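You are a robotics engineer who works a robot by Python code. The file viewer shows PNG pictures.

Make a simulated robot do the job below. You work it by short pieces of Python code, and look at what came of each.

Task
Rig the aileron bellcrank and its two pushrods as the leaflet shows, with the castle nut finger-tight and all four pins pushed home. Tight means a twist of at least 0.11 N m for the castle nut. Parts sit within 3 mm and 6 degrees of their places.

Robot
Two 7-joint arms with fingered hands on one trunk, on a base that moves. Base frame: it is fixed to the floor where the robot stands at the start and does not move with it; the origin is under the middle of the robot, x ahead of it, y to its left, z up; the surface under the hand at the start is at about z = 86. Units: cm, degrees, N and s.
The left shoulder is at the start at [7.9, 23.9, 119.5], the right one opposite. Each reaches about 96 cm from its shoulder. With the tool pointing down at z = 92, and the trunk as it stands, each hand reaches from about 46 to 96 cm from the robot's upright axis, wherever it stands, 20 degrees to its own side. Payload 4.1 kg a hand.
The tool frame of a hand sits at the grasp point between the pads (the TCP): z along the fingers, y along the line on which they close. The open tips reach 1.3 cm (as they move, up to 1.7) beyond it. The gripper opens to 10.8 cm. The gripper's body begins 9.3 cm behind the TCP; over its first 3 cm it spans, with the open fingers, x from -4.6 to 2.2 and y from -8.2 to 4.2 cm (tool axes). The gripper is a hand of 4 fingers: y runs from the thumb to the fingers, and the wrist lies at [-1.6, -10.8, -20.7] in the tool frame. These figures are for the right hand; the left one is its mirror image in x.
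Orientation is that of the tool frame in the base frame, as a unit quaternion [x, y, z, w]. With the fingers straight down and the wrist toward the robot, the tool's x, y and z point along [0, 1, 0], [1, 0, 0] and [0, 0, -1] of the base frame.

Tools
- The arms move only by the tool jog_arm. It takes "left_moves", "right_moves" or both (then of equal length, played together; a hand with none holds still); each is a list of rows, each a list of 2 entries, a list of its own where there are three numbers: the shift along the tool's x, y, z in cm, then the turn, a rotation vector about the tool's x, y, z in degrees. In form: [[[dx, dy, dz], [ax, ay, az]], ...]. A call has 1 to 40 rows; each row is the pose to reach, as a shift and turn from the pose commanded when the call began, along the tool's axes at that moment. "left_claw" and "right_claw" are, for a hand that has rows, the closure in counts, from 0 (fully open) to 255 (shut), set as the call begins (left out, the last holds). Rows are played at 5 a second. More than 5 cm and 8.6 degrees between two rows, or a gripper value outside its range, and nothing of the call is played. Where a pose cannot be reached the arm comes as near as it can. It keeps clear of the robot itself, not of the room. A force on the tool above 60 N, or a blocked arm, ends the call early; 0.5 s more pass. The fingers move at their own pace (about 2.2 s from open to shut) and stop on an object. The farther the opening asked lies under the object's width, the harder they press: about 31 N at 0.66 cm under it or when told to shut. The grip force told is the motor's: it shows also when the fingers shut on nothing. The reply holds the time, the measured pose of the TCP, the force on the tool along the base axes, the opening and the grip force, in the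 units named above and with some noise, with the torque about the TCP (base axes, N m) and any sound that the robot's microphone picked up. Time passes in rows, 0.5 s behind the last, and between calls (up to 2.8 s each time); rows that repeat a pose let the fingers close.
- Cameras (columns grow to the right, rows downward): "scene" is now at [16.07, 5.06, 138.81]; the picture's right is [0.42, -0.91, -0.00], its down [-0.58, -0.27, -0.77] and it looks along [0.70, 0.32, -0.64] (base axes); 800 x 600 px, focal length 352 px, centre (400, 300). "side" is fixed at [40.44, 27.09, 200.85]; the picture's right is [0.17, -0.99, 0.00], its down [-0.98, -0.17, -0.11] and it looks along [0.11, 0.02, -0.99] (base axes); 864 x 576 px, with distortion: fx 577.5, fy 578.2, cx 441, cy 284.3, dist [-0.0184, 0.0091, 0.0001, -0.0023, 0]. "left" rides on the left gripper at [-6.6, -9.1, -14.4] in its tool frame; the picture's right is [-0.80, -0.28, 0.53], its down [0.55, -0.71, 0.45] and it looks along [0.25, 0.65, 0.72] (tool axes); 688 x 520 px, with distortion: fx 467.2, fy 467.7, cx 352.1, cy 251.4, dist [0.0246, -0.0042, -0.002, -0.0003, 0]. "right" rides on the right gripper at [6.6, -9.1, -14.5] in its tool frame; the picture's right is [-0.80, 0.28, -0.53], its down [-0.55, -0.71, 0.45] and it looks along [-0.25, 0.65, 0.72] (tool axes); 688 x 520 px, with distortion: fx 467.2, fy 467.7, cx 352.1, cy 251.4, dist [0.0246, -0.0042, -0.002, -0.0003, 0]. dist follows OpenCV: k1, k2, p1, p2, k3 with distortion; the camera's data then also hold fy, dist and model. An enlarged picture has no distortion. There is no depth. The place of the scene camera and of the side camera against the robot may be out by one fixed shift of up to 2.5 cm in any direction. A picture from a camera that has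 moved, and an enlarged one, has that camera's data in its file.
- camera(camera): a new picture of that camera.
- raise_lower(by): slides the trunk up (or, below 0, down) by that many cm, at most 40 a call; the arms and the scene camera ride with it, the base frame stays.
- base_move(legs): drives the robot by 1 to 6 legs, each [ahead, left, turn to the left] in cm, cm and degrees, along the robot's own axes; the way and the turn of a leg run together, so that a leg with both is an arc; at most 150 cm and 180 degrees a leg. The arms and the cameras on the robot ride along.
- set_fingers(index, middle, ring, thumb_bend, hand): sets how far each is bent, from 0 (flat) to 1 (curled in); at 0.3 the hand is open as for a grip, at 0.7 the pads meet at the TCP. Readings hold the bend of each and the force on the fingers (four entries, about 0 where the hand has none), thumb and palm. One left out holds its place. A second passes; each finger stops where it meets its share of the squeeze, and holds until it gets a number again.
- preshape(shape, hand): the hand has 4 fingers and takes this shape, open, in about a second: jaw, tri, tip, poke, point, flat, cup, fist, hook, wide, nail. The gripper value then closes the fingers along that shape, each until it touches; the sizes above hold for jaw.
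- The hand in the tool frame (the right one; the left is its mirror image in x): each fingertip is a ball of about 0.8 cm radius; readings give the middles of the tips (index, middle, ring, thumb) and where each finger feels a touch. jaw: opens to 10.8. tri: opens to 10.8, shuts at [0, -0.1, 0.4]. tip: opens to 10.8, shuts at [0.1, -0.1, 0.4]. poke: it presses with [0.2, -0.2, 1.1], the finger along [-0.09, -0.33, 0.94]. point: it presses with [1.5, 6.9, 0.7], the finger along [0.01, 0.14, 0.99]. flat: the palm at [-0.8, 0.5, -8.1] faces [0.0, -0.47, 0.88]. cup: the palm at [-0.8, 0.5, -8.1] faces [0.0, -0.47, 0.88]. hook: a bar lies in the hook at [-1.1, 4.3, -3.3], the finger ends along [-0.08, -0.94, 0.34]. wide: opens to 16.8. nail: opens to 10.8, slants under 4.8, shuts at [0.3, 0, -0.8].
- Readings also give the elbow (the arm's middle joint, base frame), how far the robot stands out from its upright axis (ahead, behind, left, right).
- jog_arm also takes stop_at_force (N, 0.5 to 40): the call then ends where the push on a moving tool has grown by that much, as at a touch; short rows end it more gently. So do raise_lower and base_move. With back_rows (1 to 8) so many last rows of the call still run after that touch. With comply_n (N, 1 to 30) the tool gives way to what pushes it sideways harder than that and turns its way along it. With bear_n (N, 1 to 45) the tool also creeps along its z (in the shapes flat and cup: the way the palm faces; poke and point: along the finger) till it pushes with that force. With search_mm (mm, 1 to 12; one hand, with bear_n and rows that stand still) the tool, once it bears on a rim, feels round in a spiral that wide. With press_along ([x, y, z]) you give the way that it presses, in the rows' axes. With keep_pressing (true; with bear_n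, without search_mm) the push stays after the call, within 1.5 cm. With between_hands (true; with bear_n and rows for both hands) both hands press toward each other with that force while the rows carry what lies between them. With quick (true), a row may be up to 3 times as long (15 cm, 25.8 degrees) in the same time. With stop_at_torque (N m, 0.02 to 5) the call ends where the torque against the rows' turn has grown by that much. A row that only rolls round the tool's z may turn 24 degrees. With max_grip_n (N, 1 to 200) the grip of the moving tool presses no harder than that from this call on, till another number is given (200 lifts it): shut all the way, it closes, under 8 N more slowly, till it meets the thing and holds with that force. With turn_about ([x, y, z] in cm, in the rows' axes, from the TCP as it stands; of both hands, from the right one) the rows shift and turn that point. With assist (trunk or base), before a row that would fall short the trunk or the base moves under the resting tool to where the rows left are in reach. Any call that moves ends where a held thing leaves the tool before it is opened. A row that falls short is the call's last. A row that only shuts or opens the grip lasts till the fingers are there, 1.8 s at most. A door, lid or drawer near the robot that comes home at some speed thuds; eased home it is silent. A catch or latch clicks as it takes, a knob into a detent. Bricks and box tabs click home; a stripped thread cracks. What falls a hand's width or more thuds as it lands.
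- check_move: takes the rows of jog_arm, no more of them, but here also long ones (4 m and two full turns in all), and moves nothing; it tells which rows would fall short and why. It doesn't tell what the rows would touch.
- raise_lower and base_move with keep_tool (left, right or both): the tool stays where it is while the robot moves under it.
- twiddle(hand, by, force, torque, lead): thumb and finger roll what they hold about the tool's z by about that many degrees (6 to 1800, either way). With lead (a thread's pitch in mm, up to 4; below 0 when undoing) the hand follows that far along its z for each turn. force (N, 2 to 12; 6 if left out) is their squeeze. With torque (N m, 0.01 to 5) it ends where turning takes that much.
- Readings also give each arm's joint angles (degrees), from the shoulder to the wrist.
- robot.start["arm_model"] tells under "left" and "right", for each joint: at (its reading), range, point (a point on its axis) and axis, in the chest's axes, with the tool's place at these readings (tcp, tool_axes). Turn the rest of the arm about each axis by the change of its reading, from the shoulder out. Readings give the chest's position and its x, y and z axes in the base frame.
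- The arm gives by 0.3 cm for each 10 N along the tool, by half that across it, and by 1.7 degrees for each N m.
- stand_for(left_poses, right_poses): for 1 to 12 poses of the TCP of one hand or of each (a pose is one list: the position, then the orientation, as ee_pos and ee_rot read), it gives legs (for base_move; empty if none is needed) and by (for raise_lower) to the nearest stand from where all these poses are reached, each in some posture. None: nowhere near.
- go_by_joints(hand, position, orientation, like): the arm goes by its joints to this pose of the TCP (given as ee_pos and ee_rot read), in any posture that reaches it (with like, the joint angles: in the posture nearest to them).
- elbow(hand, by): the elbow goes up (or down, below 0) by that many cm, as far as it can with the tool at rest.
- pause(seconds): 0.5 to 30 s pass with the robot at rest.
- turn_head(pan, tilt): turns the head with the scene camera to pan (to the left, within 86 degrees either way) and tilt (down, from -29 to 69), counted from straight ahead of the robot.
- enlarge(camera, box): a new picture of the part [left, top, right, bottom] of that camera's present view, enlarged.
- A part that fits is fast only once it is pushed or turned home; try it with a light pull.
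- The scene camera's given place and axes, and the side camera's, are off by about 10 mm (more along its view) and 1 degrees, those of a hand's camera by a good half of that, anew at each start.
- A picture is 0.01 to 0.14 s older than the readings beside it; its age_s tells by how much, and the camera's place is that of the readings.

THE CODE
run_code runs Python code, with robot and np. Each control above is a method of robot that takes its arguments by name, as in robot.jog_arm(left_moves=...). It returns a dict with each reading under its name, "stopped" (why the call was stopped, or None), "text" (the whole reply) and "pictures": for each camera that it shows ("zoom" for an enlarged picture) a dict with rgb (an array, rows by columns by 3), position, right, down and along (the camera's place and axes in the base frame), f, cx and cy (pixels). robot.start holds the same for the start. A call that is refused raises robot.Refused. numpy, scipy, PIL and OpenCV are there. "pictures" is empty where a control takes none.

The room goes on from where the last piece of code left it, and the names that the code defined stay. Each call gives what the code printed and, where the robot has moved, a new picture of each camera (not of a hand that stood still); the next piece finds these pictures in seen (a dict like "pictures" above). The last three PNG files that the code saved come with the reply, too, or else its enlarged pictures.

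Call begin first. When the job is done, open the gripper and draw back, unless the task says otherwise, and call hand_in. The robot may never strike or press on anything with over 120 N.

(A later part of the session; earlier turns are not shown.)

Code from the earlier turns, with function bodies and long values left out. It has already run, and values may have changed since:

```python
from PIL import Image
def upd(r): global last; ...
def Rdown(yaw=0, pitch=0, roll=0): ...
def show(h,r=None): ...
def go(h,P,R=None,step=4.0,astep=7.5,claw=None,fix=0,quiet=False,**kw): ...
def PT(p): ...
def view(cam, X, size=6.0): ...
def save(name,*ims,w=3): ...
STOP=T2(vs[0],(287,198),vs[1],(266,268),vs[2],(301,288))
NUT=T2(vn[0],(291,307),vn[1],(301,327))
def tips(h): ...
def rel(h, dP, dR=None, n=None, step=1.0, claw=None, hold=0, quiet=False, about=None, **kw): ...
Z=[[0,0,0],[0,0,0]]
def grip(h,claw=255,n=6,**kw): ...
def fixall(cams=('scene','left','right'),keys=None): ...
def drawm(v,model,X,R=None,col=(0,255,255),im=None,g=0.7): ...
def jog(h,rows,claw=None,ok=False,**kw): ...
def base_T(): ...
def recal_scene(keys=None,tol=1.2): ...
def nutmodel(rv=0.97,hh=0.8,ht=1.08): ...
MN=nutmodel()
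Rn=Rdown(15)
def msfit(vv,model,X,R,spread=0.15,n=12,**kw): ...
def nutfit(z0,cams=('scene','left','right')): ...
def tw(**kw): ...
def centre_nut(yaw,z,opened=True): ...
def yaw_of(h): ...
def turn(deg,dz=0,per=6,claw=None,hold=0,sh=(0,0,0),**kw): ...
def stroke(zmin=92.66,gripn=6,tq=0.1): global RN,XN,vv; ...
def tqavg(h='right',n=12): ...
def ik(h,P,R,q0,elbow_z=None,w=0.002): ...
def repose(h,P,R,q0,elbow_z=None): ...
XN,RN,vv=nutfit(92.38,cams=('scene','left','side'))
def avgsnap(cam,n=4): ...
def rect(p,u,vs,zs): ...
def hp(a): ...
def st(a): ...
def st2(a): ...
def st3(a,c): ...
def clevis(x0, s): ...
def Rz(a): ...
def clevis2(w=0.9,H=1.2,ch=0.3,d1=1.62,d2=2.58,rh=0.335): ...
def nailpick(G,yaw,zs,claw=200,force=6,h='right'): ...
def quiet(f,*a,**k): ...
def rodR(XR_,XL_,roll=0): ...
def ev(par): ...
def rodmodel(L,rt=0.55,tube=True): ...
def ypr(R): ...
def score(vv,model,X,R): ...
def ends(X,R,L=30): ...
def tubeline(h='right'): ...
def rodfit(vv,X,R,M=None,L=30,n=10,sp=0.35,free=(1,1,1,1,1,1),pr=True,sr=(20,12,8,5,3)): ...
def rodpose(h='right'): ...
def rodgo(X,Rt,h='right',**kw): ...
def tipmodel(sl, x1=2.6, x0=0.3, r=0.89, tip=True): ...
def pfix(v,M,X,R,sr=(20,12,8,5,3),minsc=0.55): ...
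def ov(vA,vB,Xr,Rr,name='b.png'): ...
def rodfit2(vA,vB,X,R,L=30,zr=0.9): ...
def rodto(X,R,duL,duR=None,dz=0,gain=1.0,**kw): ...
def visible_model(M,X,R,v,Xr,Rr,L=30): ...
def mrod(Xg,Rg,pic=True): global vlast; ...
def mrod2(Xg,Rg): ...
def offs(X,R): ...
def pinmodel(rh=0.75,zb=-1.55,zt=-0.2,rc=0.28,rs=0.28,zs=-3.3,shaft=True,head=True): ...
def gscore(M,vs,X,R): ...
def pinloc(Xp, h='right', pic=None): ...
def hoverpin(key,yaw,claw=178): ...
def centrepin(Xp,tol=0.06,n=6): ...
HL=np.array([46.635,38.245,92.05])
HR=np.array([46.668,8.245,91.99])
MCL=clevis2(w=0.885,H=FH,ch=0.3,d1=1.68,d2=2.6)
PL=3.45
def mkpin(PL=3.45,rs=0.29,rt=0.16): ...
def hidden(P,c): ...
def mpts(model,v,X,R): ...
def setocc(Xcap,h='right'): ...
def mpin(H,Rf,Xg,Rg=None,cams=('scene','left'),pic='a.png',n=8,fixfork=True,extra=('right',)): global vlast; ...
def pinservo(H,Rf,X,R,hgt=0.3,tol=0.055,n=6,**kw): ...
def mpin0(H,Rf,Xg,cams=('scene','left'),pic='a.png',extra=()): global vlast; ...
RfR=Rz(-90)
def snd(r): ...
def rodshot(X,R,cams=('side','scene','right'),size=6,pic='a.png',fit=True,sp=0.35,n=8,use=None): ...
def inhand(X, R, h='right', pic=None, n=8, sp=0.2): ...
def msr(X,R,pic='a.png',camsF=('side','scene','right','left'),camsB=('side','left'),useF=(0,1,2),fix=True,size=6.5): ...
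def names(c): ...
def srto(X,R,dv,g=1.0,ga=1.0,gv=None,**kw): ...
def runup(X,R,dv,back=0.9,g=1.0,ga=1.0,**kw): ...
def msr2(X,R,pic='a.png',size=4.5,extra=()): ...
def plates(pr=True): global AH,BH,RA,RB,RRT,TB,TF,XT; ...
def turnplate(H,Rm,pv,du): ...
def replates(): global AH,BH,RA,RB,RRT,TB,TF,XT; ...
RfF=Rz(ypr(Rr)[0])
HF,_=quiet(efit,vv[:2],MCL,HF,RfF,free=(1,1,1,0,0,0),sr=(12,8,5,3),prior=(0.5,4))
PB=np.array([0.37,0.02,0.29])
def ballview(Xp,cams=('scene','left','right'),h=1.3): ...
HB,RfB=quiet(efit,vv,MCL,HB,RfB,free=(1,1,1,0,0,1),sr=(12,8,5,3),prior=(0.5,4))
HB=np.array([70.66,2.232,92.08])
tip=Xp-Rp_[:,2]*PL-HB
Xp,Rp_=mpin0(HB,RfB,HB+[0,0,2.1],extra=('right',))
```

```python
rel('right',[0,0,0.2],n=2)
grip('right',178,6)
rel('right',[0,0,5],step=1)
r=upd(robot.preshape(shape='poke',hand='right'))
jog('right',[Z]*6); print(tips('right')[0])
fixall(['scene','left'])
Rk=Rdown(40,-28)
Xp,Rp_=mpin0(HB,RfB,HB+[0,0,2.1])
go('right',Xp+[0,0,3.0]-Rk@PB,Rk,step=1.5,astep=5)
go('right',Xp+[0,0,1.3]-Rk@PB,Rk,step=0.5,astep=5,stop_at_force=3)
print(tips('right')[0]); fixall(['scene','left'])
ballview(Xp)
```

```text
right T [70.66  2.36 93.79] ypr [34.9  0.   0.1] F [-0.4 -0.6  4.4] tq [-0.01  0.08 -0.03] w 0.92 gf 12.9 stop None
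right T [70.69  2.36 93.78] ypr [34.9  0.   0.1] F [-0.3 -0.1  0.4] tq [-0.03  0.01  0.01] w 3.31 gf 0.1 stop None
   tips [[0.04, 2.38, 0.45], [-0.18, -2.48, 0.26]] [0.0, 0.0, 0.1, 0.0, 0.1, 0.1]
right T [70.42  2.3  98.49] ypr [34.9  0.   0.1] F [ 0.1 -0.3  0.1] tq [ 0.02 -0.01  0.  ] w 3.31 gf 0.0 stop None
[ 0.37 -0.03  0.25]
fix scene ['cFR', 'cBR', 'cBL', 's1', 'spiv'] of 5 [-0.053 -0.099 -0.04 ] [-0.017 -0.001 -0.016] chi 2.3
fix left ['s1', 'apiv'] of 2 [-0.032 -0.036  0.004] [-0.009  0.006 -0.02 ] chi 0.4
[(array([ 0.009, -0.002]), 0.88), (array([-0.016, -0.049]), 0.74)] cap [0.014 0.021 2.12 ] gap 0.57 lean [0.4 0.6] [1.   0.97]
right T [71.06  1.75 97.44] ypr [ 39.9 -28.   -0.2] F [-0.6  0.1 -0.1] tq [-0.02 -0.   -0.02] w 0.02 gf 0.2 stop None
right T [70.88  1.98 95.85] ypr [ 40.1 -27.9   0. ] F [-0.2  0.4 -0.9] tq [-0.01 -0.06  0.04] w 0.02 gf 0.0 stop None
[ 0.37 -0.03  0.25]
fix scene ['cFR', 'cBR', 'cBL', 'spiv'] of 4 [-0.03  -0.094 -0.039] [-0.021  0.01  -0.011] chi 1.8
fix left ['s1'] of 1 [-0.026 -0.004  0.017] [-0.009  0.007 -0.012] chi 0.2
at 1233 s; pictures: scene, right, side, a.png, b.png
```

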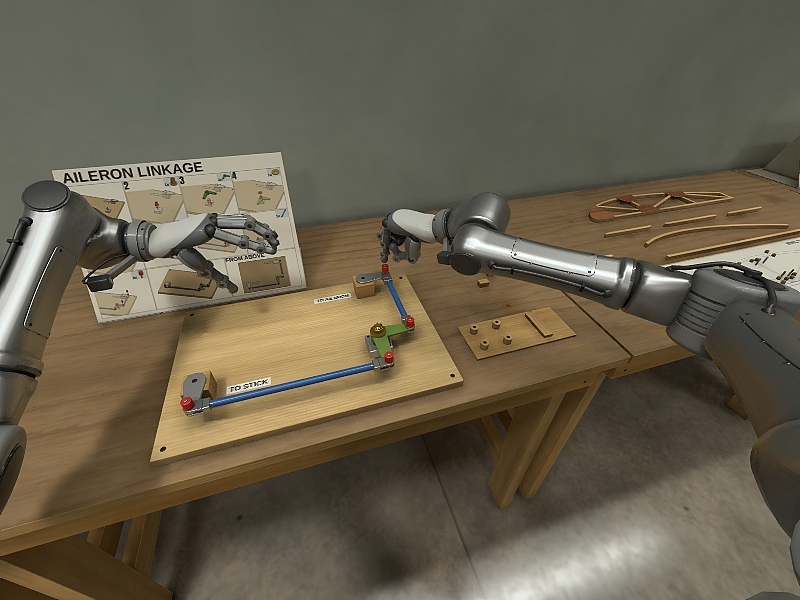

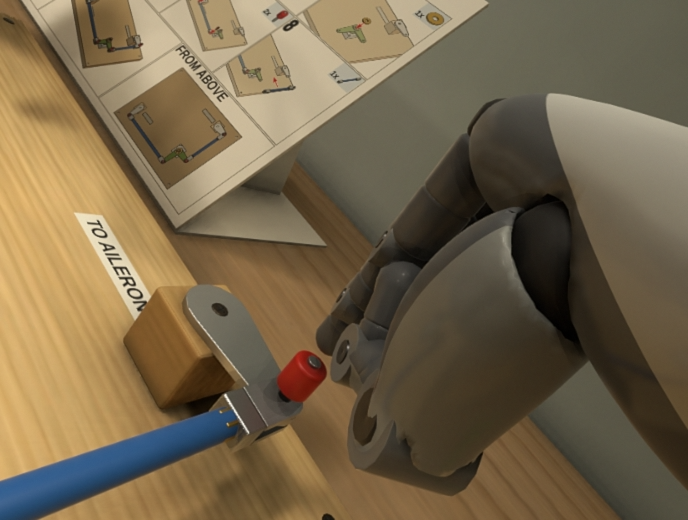

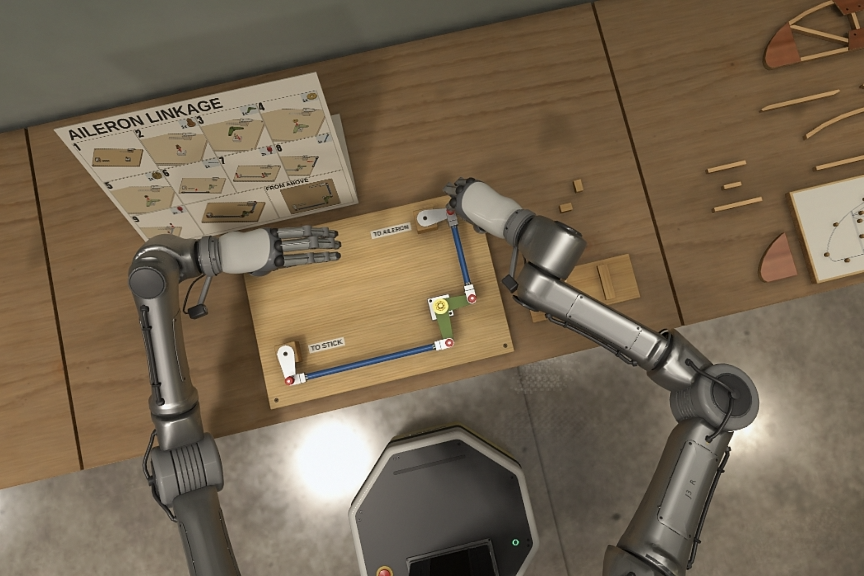

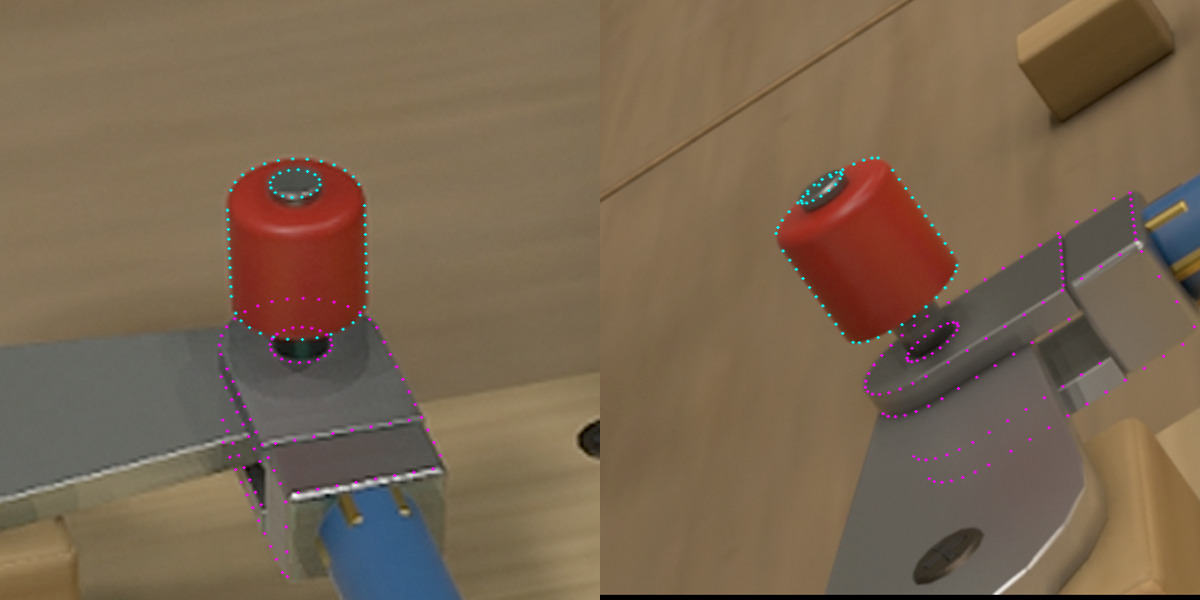

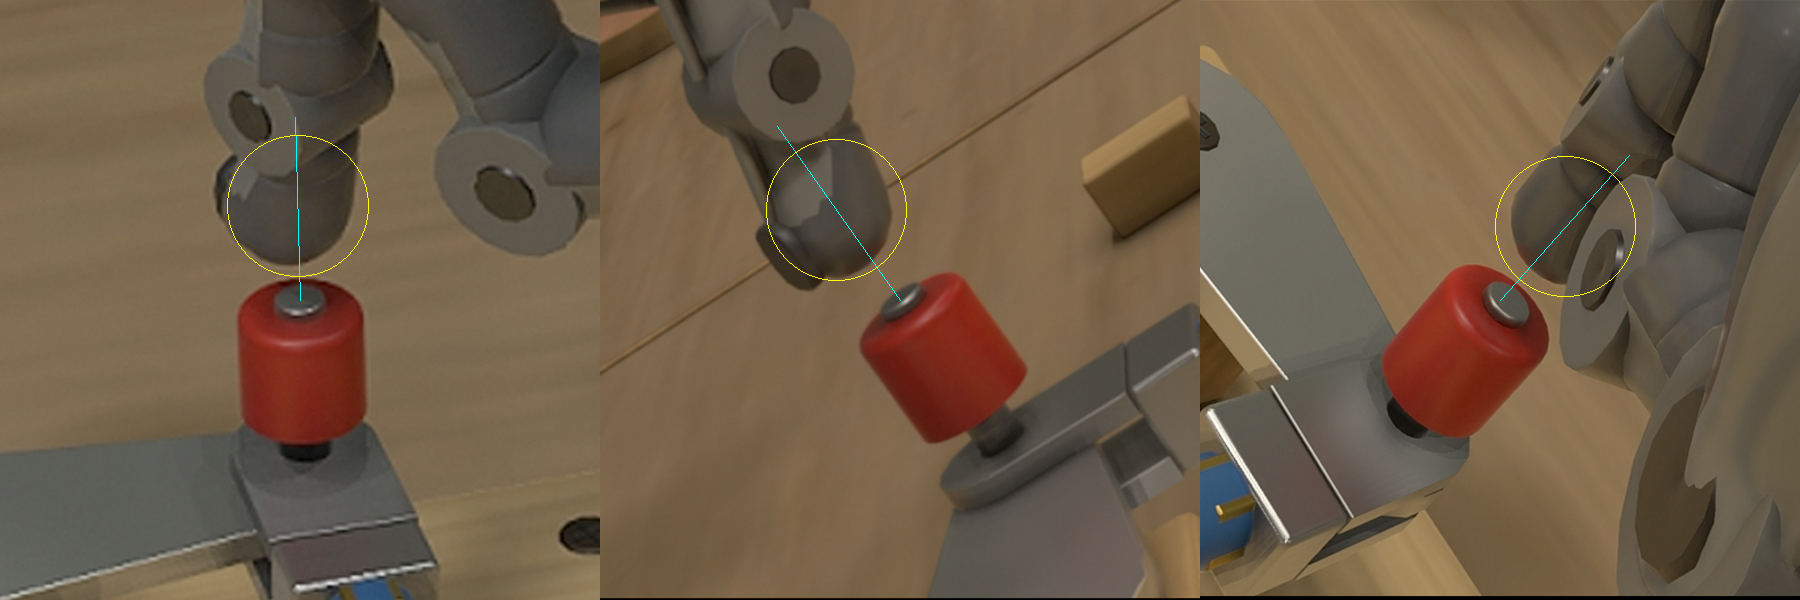

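```python
rel('right',[-0.03,-0.04,-0.3],n=2,quiet=True)
r=rel('right',[0,0,-2.4],n=16,stop_at_force=15); print(snd(r))
save('b.png',*[view(c,HB+[0,0,1.6],7) for c in ('scene','left','right')])
print(tips('right')[0])
```

```text
SOUND heard snap
right T [70.79  1.86 94.3 ] ypr [ 40.1 -28.4  -0.1] F [0.1 1.2 3.7] tq [0.03 0.01 0.  ] w 0.02 gf 0.1 stop stopped in row 16 (right hand): the force on the tool changed by as much as was asked; the commanded pose now lies on the row's line, as far along as the tool got
['heard: snap']
[ 0.25 -0.06  0.3 ]
at 1237 s; pictures: scene, right, side, b.png
```

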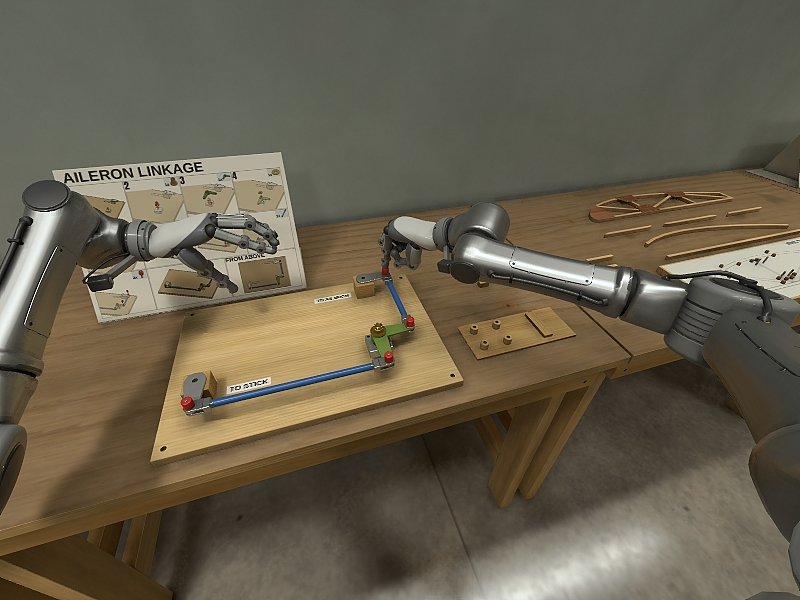

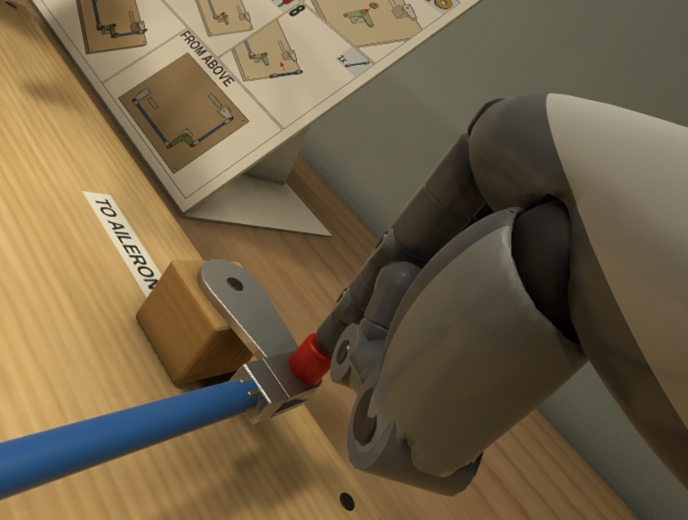

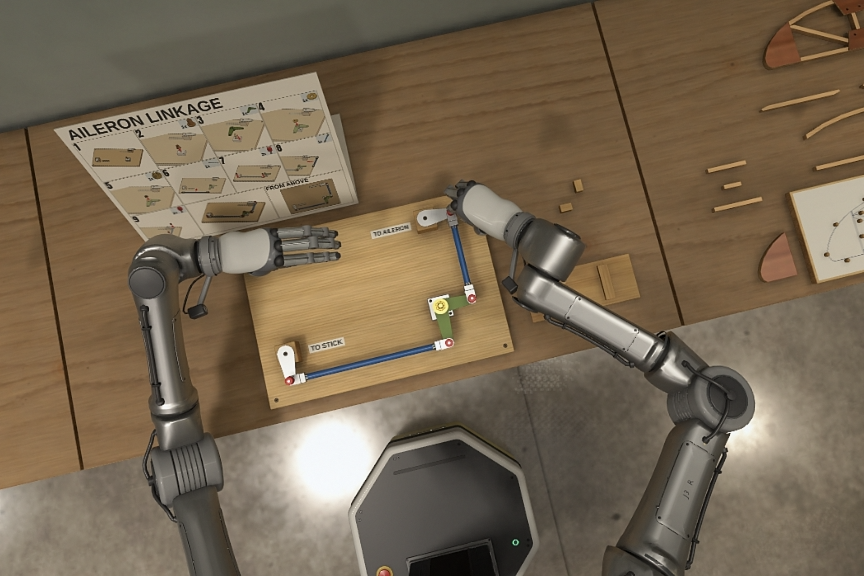

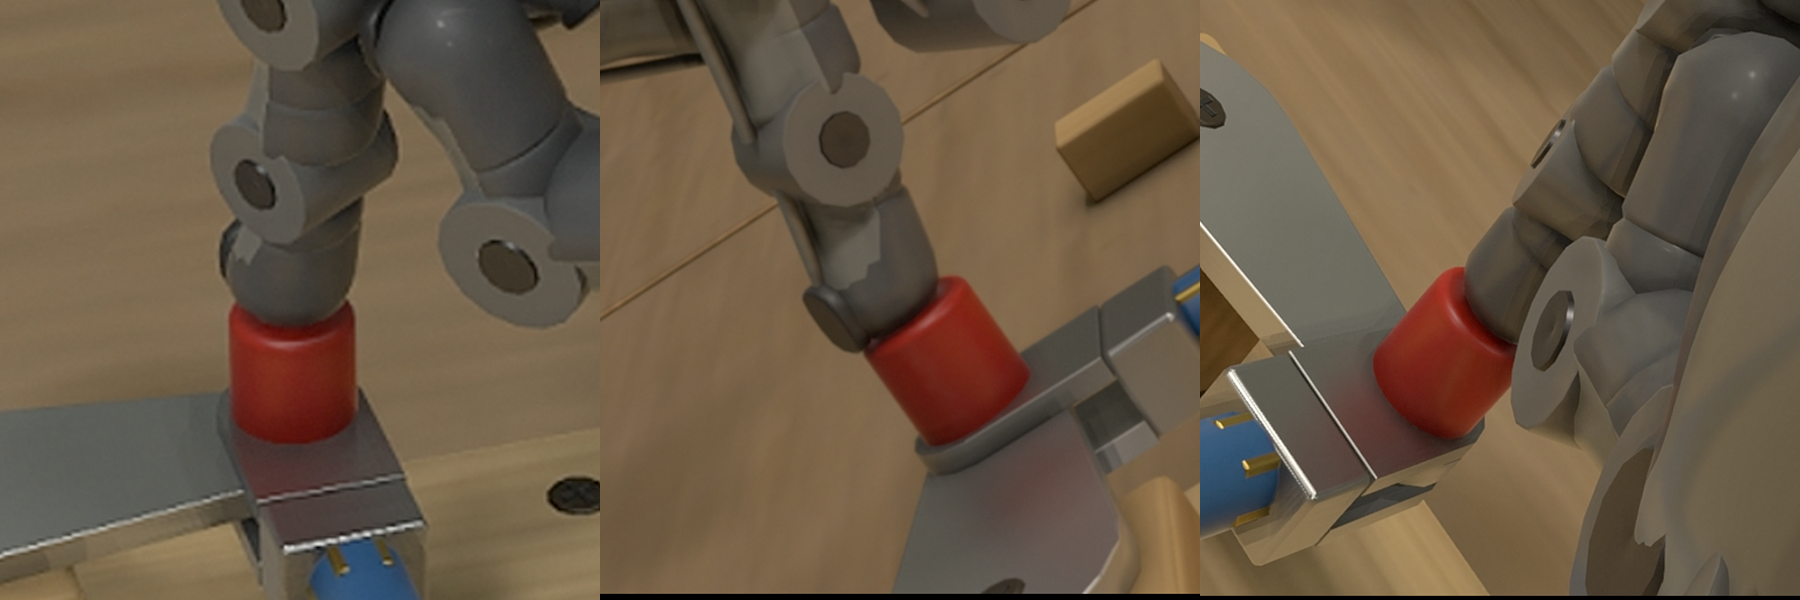

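```python
rel('right',[0,0,5],step=0.8)
go('right',[64,-14,103],Rdown(40,-28),step=3)
fixall(['scene','left'])
mpin0(HB,RfB,HB+[0,0,1.55],pic=None); ims=[drawm(v,MCL,HB,RfB,(255,0,255)) for v in vlast]
mpin0(HF,RfF,HF+[0,0,1.55],pic=None); ims+=[drawm(v,MCL,HF,RfF,(255,0,255)) for v in vlast]
mpin0(HR,RfR,HR+[0,0,1.55],pic=None); ims+=[drawm(v,MCL,HR,RfR,(255,0,255)) for v in vlast]
save('a.png',*ims)
ST=np.array([53.632,8.212,92.0])
save('b.png',view('side',ST,6),view('scene',ST,7),view('left',ST-[0,0,.5],7))
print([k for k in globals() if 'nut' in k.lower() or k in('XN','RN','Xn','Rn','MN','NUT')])
```

```text
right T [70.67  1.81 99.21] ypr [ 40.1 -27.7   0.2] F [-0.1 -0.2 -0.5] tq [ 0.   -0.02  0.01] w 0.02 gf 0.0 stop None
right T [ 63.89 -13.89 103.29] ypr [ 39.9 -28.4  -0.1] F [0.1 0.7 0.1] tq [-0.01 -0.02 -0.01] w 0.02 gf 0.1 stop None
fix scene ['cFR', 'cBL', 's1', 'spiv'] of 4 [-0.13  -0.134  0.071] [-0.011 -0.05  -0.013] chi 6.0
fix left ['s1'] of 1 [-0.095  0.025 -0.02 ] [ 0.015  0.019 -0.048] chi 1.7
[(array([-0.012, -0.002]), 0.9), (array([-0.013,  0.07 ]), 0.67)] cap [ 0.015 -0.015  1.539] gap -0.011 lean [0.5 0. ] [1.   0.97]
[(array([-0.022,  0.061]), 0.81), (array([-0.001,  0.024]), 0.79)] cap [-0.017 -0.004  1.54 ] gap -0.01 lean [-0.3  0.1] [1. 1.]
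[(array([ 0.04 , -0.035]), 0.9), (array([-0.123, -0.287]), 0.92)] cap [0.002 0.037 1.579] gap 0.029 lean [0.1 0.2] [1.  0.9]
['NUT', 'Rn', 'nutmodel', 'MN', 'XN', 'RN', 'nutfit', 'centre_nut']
at 1241 s; pictures: scene, right, side, a.png, b.png
```

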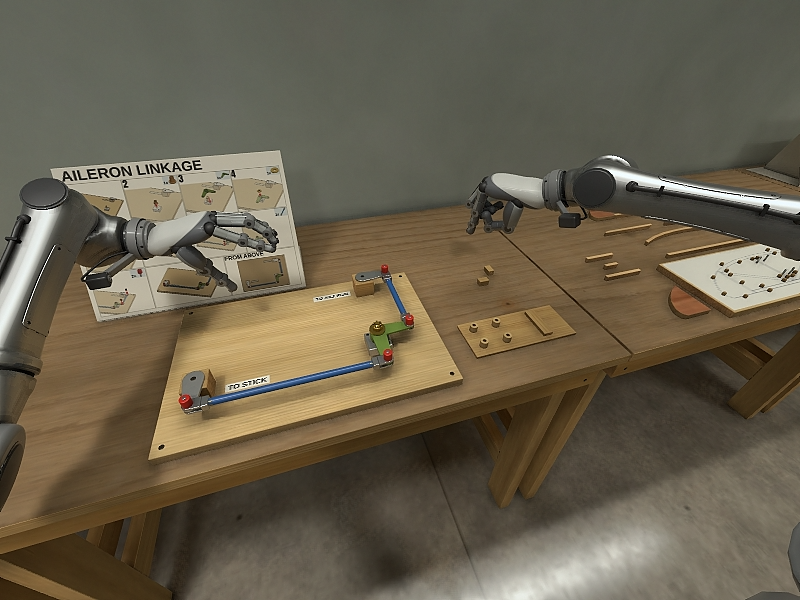

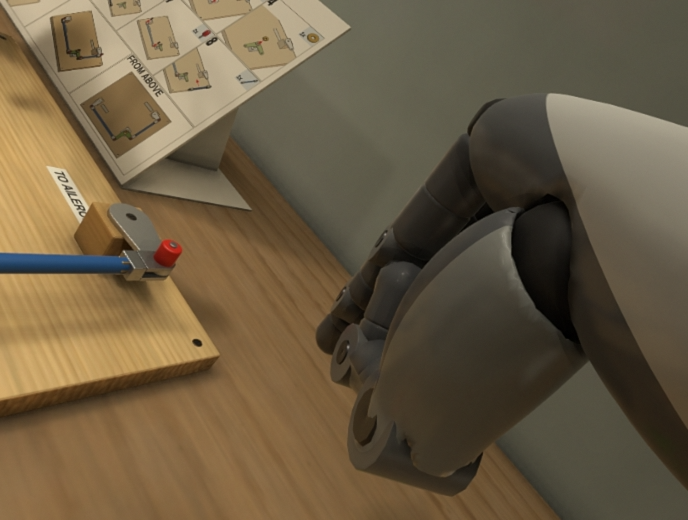

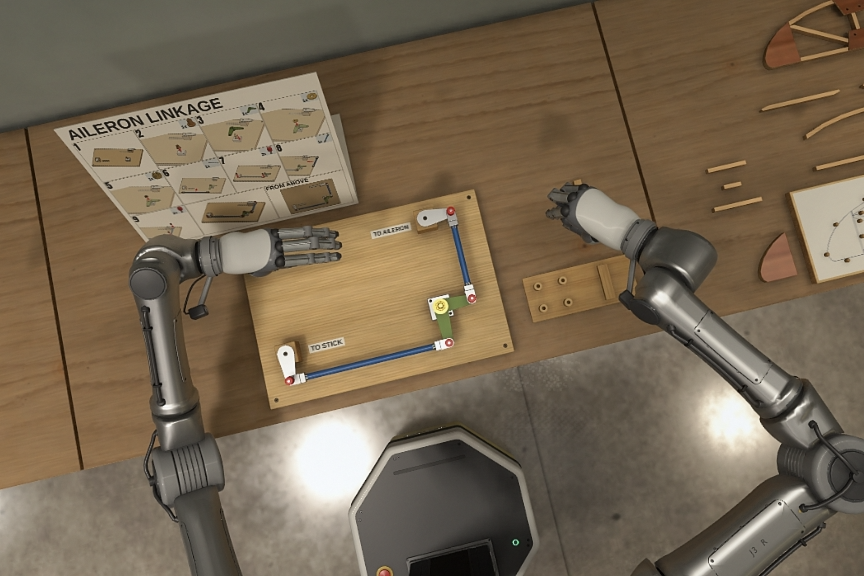

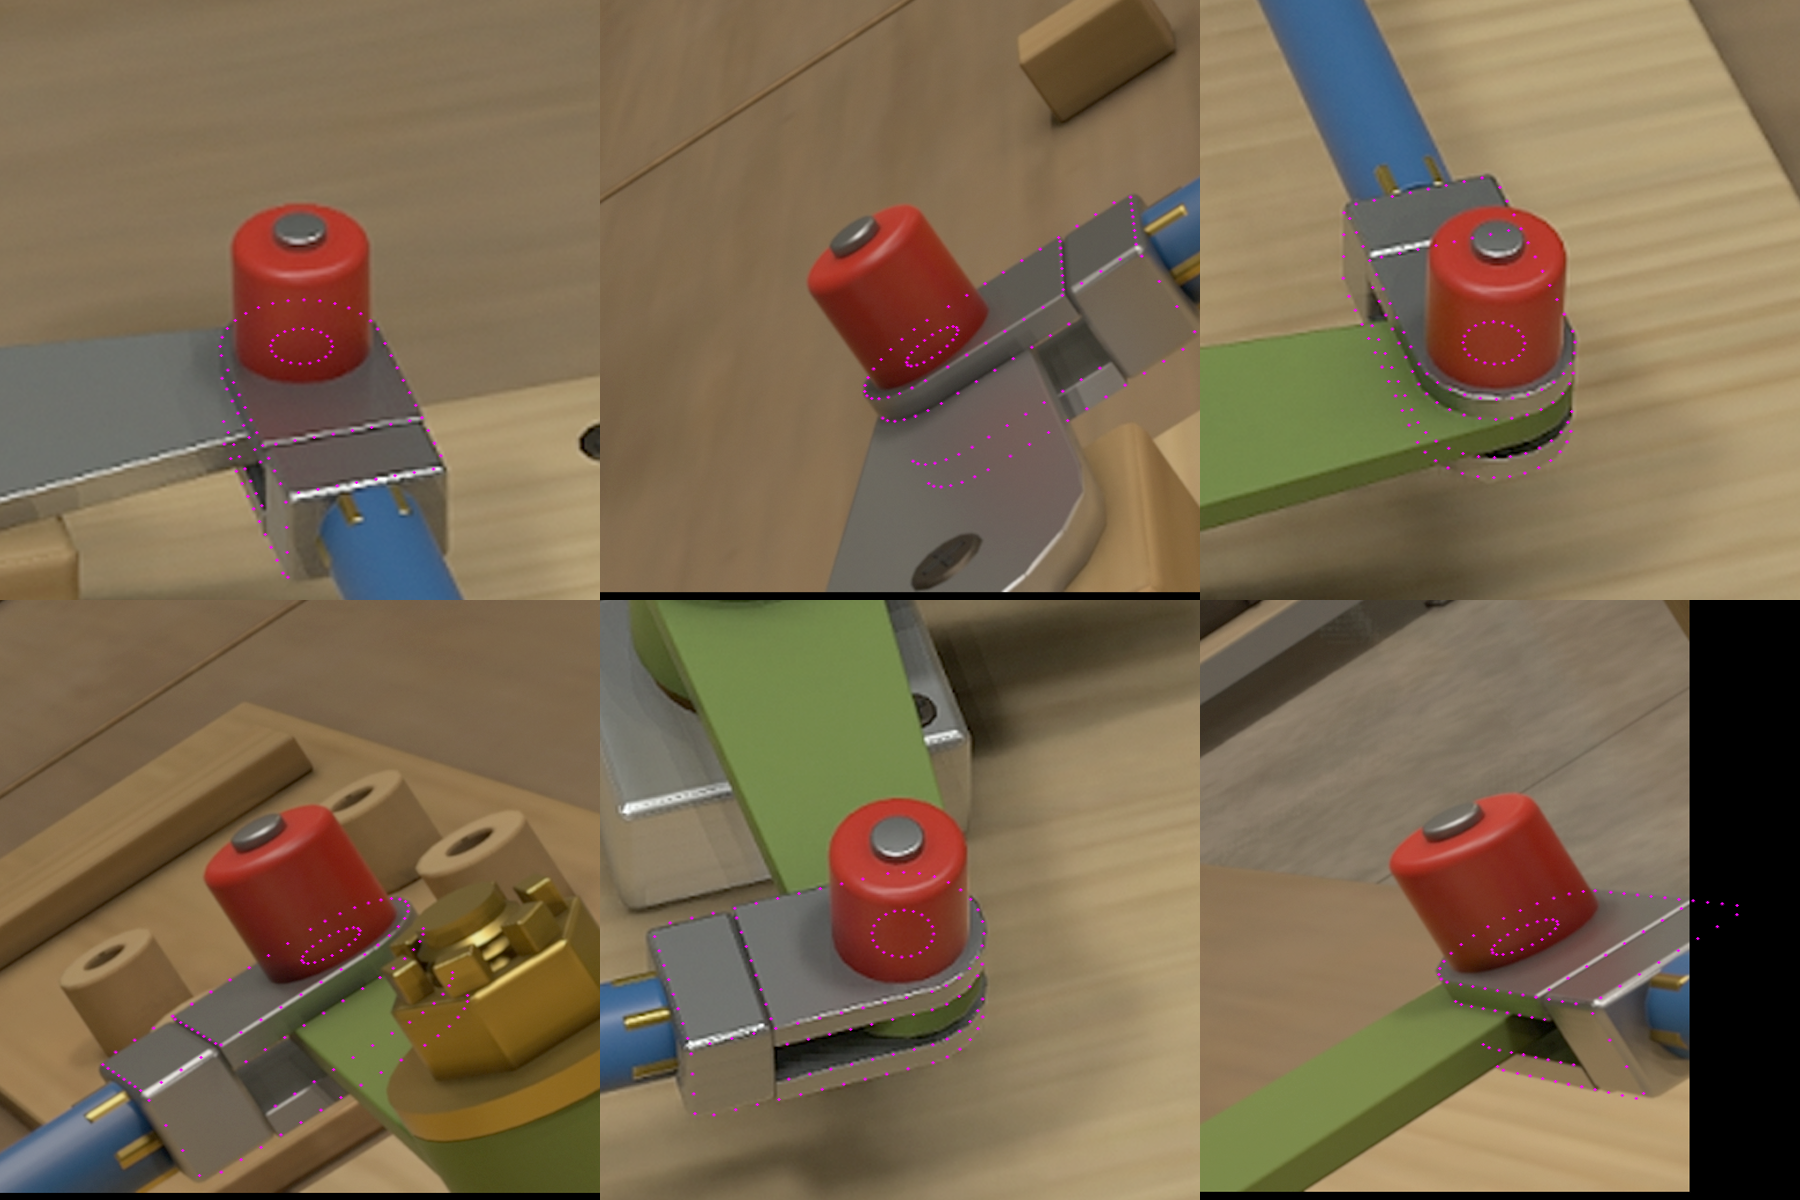

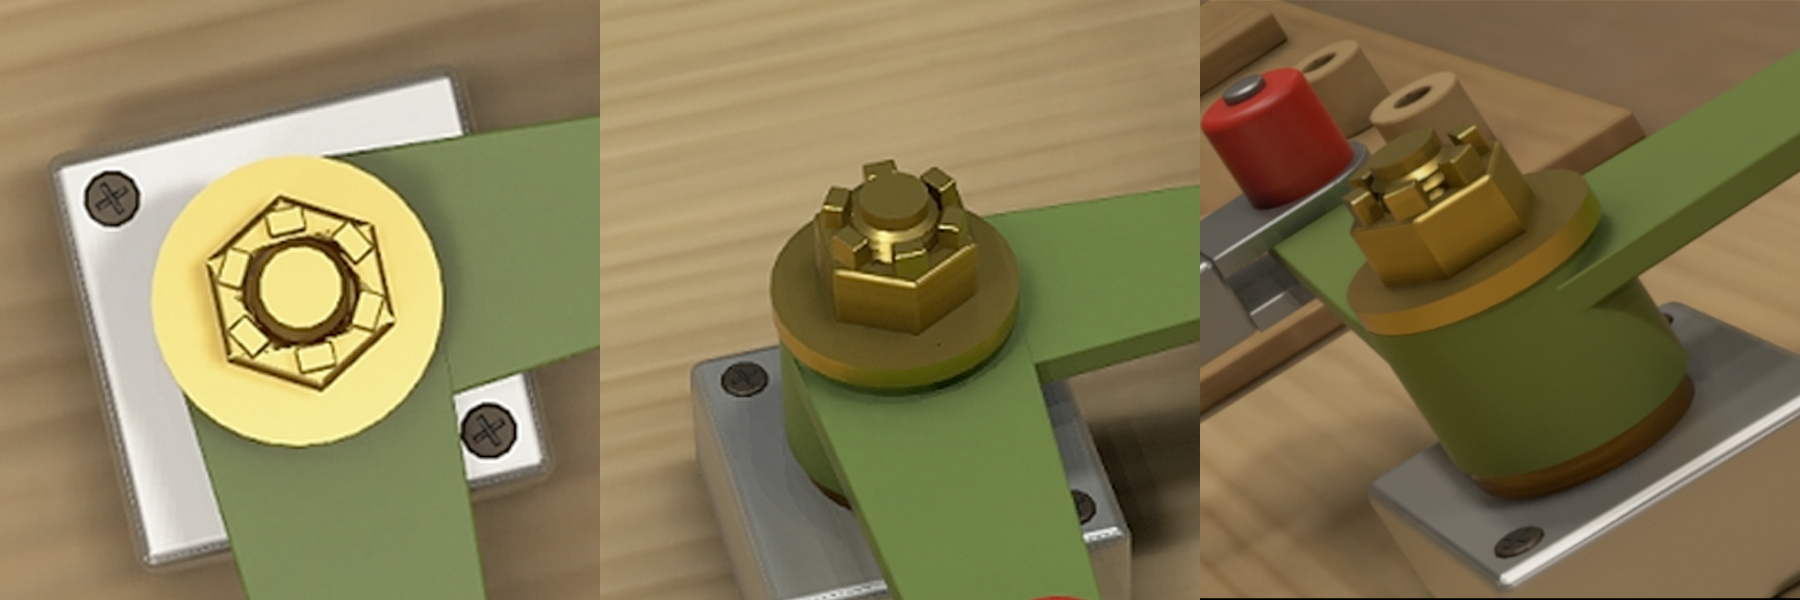

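```python
print('XN',XN,ypr(RN),'Rn',ypr(Rn), 'NUT',NUT)
for k,val in list(globals().items()):
    if isinstance(val,np.ndarray) and val.shape==(3,) and np.linalg.norm(val[:2]-ST[:2])<0.3: print(k,val.round(3))
    if isinstance(val,dict) and 'rgb' in val and 'X' in val and np.linalg.norm(val['X'][:2]-ST[:2])<1.5: print('view',k,val.get('cam'),val['X'],val.get('size'))
    if isinstance(val,list) and val and isinstance(val[0],dict) and 'X' in val[0] and np.linalg.norm(val[0]['X'][:2]-ST[:2])<1.5: print('views',k,[(q.get('cam'),q['X'].round(1)) for q in val])
import os; fl=sorted(os.listdir('.')); print(len(fl),fl[:10],fl[-10:])
```

```text
XN [53.64   8.208 92.366] [-0.5   0.16 -0.25] Rn [105.   0. 180.] NUT [87.07  14.027 87.103]
STUD [53.632  8.212 89.61 ]
STOP [53.639  8.207 93.678]
XC [53.638  8.178 90.034]
tg [53.674  8.03  93.16 ]
h_ [53.453  8.216 96.496]
BT [53.635  8.15  92.05 ]
p0 [53.753  8.227 93.94 ]
XW [53.598  8.254 92.095]
w_ [53.799  8.435 94.621]
XN [53.64   8.208 92.366]
mid [53.697  8.137 93.47 ]
ST [53.632  8.212 92.   ]
10 ['.link', '.mark', '.new', '.shown', 'a.png', 'b.png', 'c.png', 'now.json', 'pics', 'printed.txt'] ['.link', '.mark', '.new', '.shown', 'a.png', 'b.png', 'c.png', 'now.json', 'pics', 'printed.txt']
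at 1241 s; pictures: none, as the robot has not moved
```

```python
fixall(['scene','left'])
vv=[view(c,np.r_[STOP[:2],92.87],5) for c in ('side','scene','left')]
X,R=quiet(msfit,vv,MN,XN,RN,n=5,spread=0.05,free=(1,1,1,0,0,1),prior=(.3,6),sr=(10,6,4,3)); print('nut now',X.round(3),ypr(R),np.round(score(vv,MN,X,R),2),'then',XN,ypr(RN))
save('a.png',*[drawm(v,MN,XN,RN) for v in vv])
go('left',[58,40,106],Rdown(-92,-44),step=3)
go('left',[49.5,60,104],Rdown(-92,-44),step=3)
fixall(['scene','left'])
mpin0(HL,Rz(90),HL+[0,0,1.55],pic='b.png')
```

```text
fix scene ['cFR', 'cBL', 's1', 'spiv'] of 4 [-0.132 -0.138  0.07 ] [-0.008 -0.052 -0.011] chi 6.3
fix left ['s1'] of 1 [-0.096  0.025 -0.02 ] [ 0.015  0.019 -0.048] chi 1.7
nut now [53.645  8.214 92.368] [-0.54  0.16 -0.25] [0.98 0.92 0.92] then [53.64   8.208 92.366] [-0.5   0.16 -0.25]
left T [ 57.94  40.41 105.98] ypr [-92.3 -43.8   0.4] F [ 0.6 -0.1 -0.3] tq [-0.03 -0.03  0.02] w 10.55 gf 0.0 stop None
left T [ 49.59  59.8  104.01] ypr [-91.7 -44.2  -0.3] F [-0.2 -0.9 -0.3] tq [-0.04 -0.01 -0.02] w 10.55 gf 0.0 stop None
fix scene ['cFR', 'cBR', 'cBL', 'spiv'] of 4 [-0.035 -0.07  -0.027] [-0.031  0.017 -0.018] chi 1.3
fix left ['cFL', 'spiv'] of 2 [-0.099  0.135  0.107] [-0.049 -0.062 -0.073] chi 10.2
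[(array([-0.006, -0.035]), 0.92), (array([-0.045, -0.005]), 0.94)] cap [0.016 0.033 1.549] gap -0.001 lean [-0.3  0.7] [1.   0.99]
at 1244 s; pictures: scene, left, side, a.png, b.png
```

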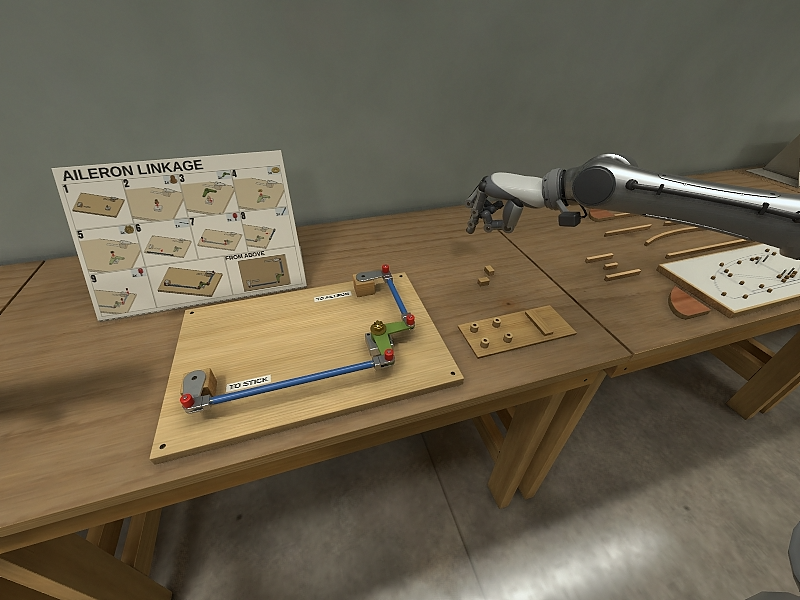

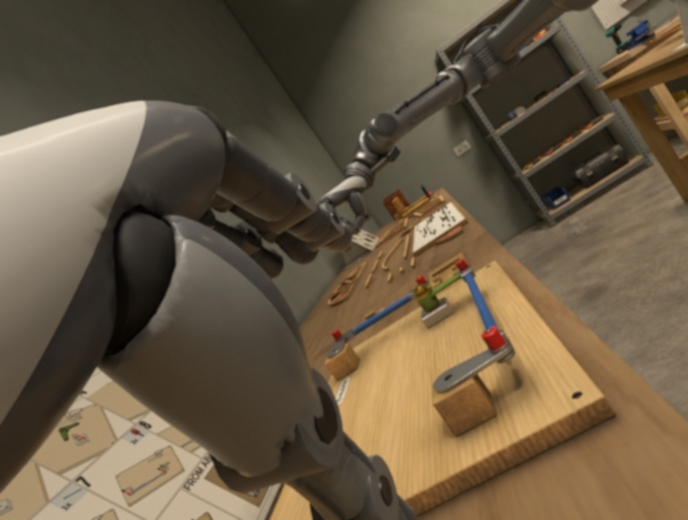

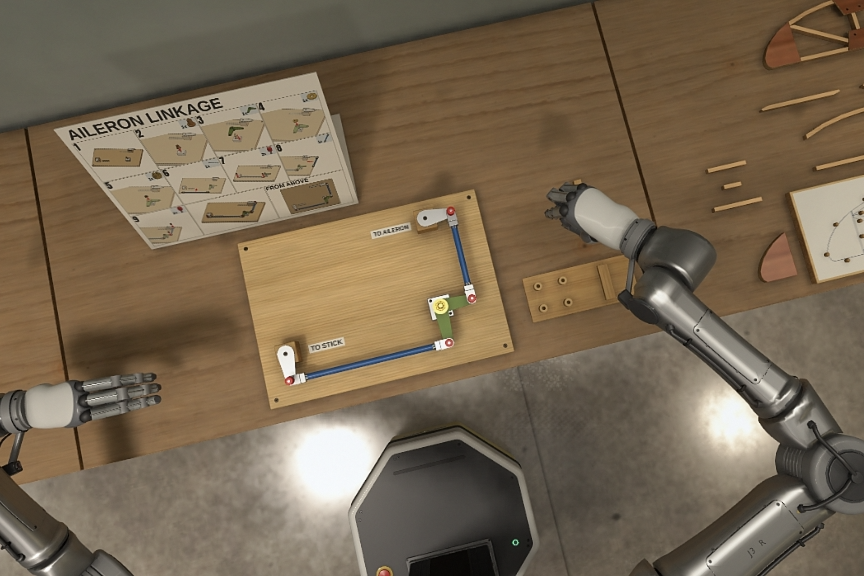

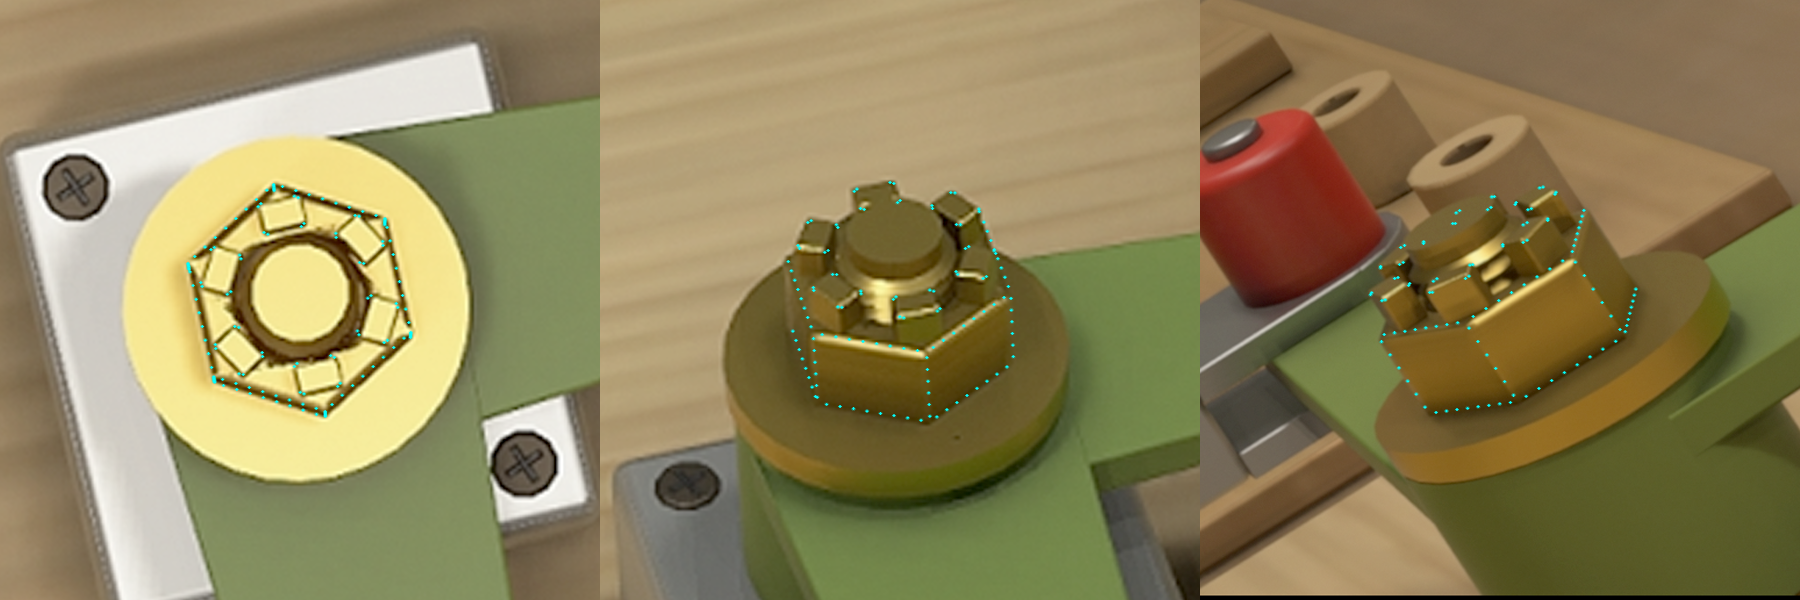

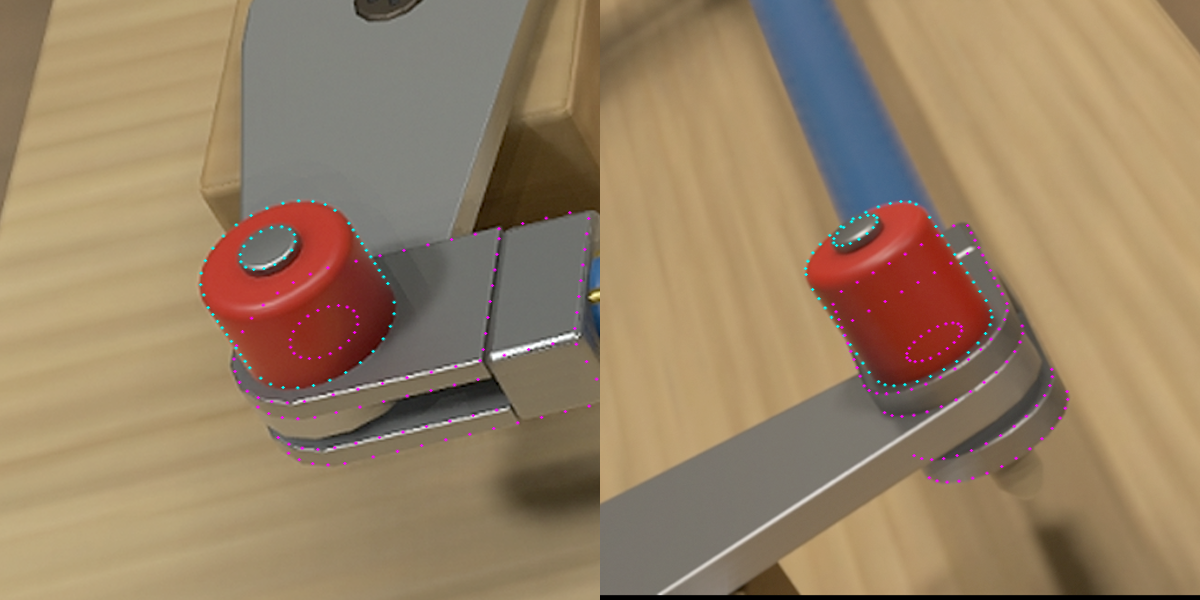

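```python
go('right',[56,-20,108],Rdown(25,-20),step=3)
r=upd(robot.preshape(shape='jaw',hand='right')); grip('right',0,6)
go('left',[45,60,110],Rdown(-80,-40),step=3,claw=0)
r=upd(robot.base_move(legs=[[-22,0,0]])); print(r['stopped'],base_T())
r=upd(robot.pause(seconds=3)); show('right'); show('left'); print(snd(r))
a=robot.start['pictures']['side']['rgb']; b=robot.camera(camera='side')['pictures']['side']['rgb']
Image.fromarray(np.hstack([a,b])).save('a.png')
Image.fromarray(np.clip(np.abs(a.astype(int)-b.astype(int))*3,0,255).astype(np.uint8)).save('b.png')
z=robot.enlarge(camera='side',box=[225,170,585,410]); Image.fromarray(z['pictures']['zoom']['rgb']).save('c.png')
```

```text
right T [ 56.1  -20.12 107.47] ypr [ 25.1 -20.1   0.2] F [-0.  -0.9  0.3] tq [ 0.04 -0.01  0.01] w 0.02 gf 0.1 stop None
right T [ 56.04 -20.   107.38] ypr [ 25.1 -20.    0.3] F [0.1 0.1 0.1] tq [-0.   -0.03 -0.02] w 10.41 gf 0.1 stop None
   tips [[0.83, 6.13, 0.46], [-0.68, -6.24, 0.23]] [0.0, 0.0, 0.1, 0.0, 0.0, 0.1]
left T [ 45.04  60.11 109.9 ] ypr [-80.1 -39.9   0. ] F [-0.2 -0.   0.8] tq [-0.02 -0.01  0.  ] w 10.55 gf 0.1 stop None
None (array([-26.965,  21.325]), np.float64(-0.7896314226239411))
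right T [ 34.37 -20.34 107.39] ypr [ 24.7 -20.    0.2] F [-0. -0. -0.] tq [-0.01 -0.04 -0.02] w 10.41 gf 0.1 stop None
left T [ 23.98  59.98 110.01] ypr [-80.5 -40.1  -0.2] F [-0.2  0.2 -0.1] tq [-0.03  0.01 -0.04] w 10.55 gf 0.0 stop None
[]
at 1256 s; pictures: scene, right, left, side, a.png, b.png, c.png
```

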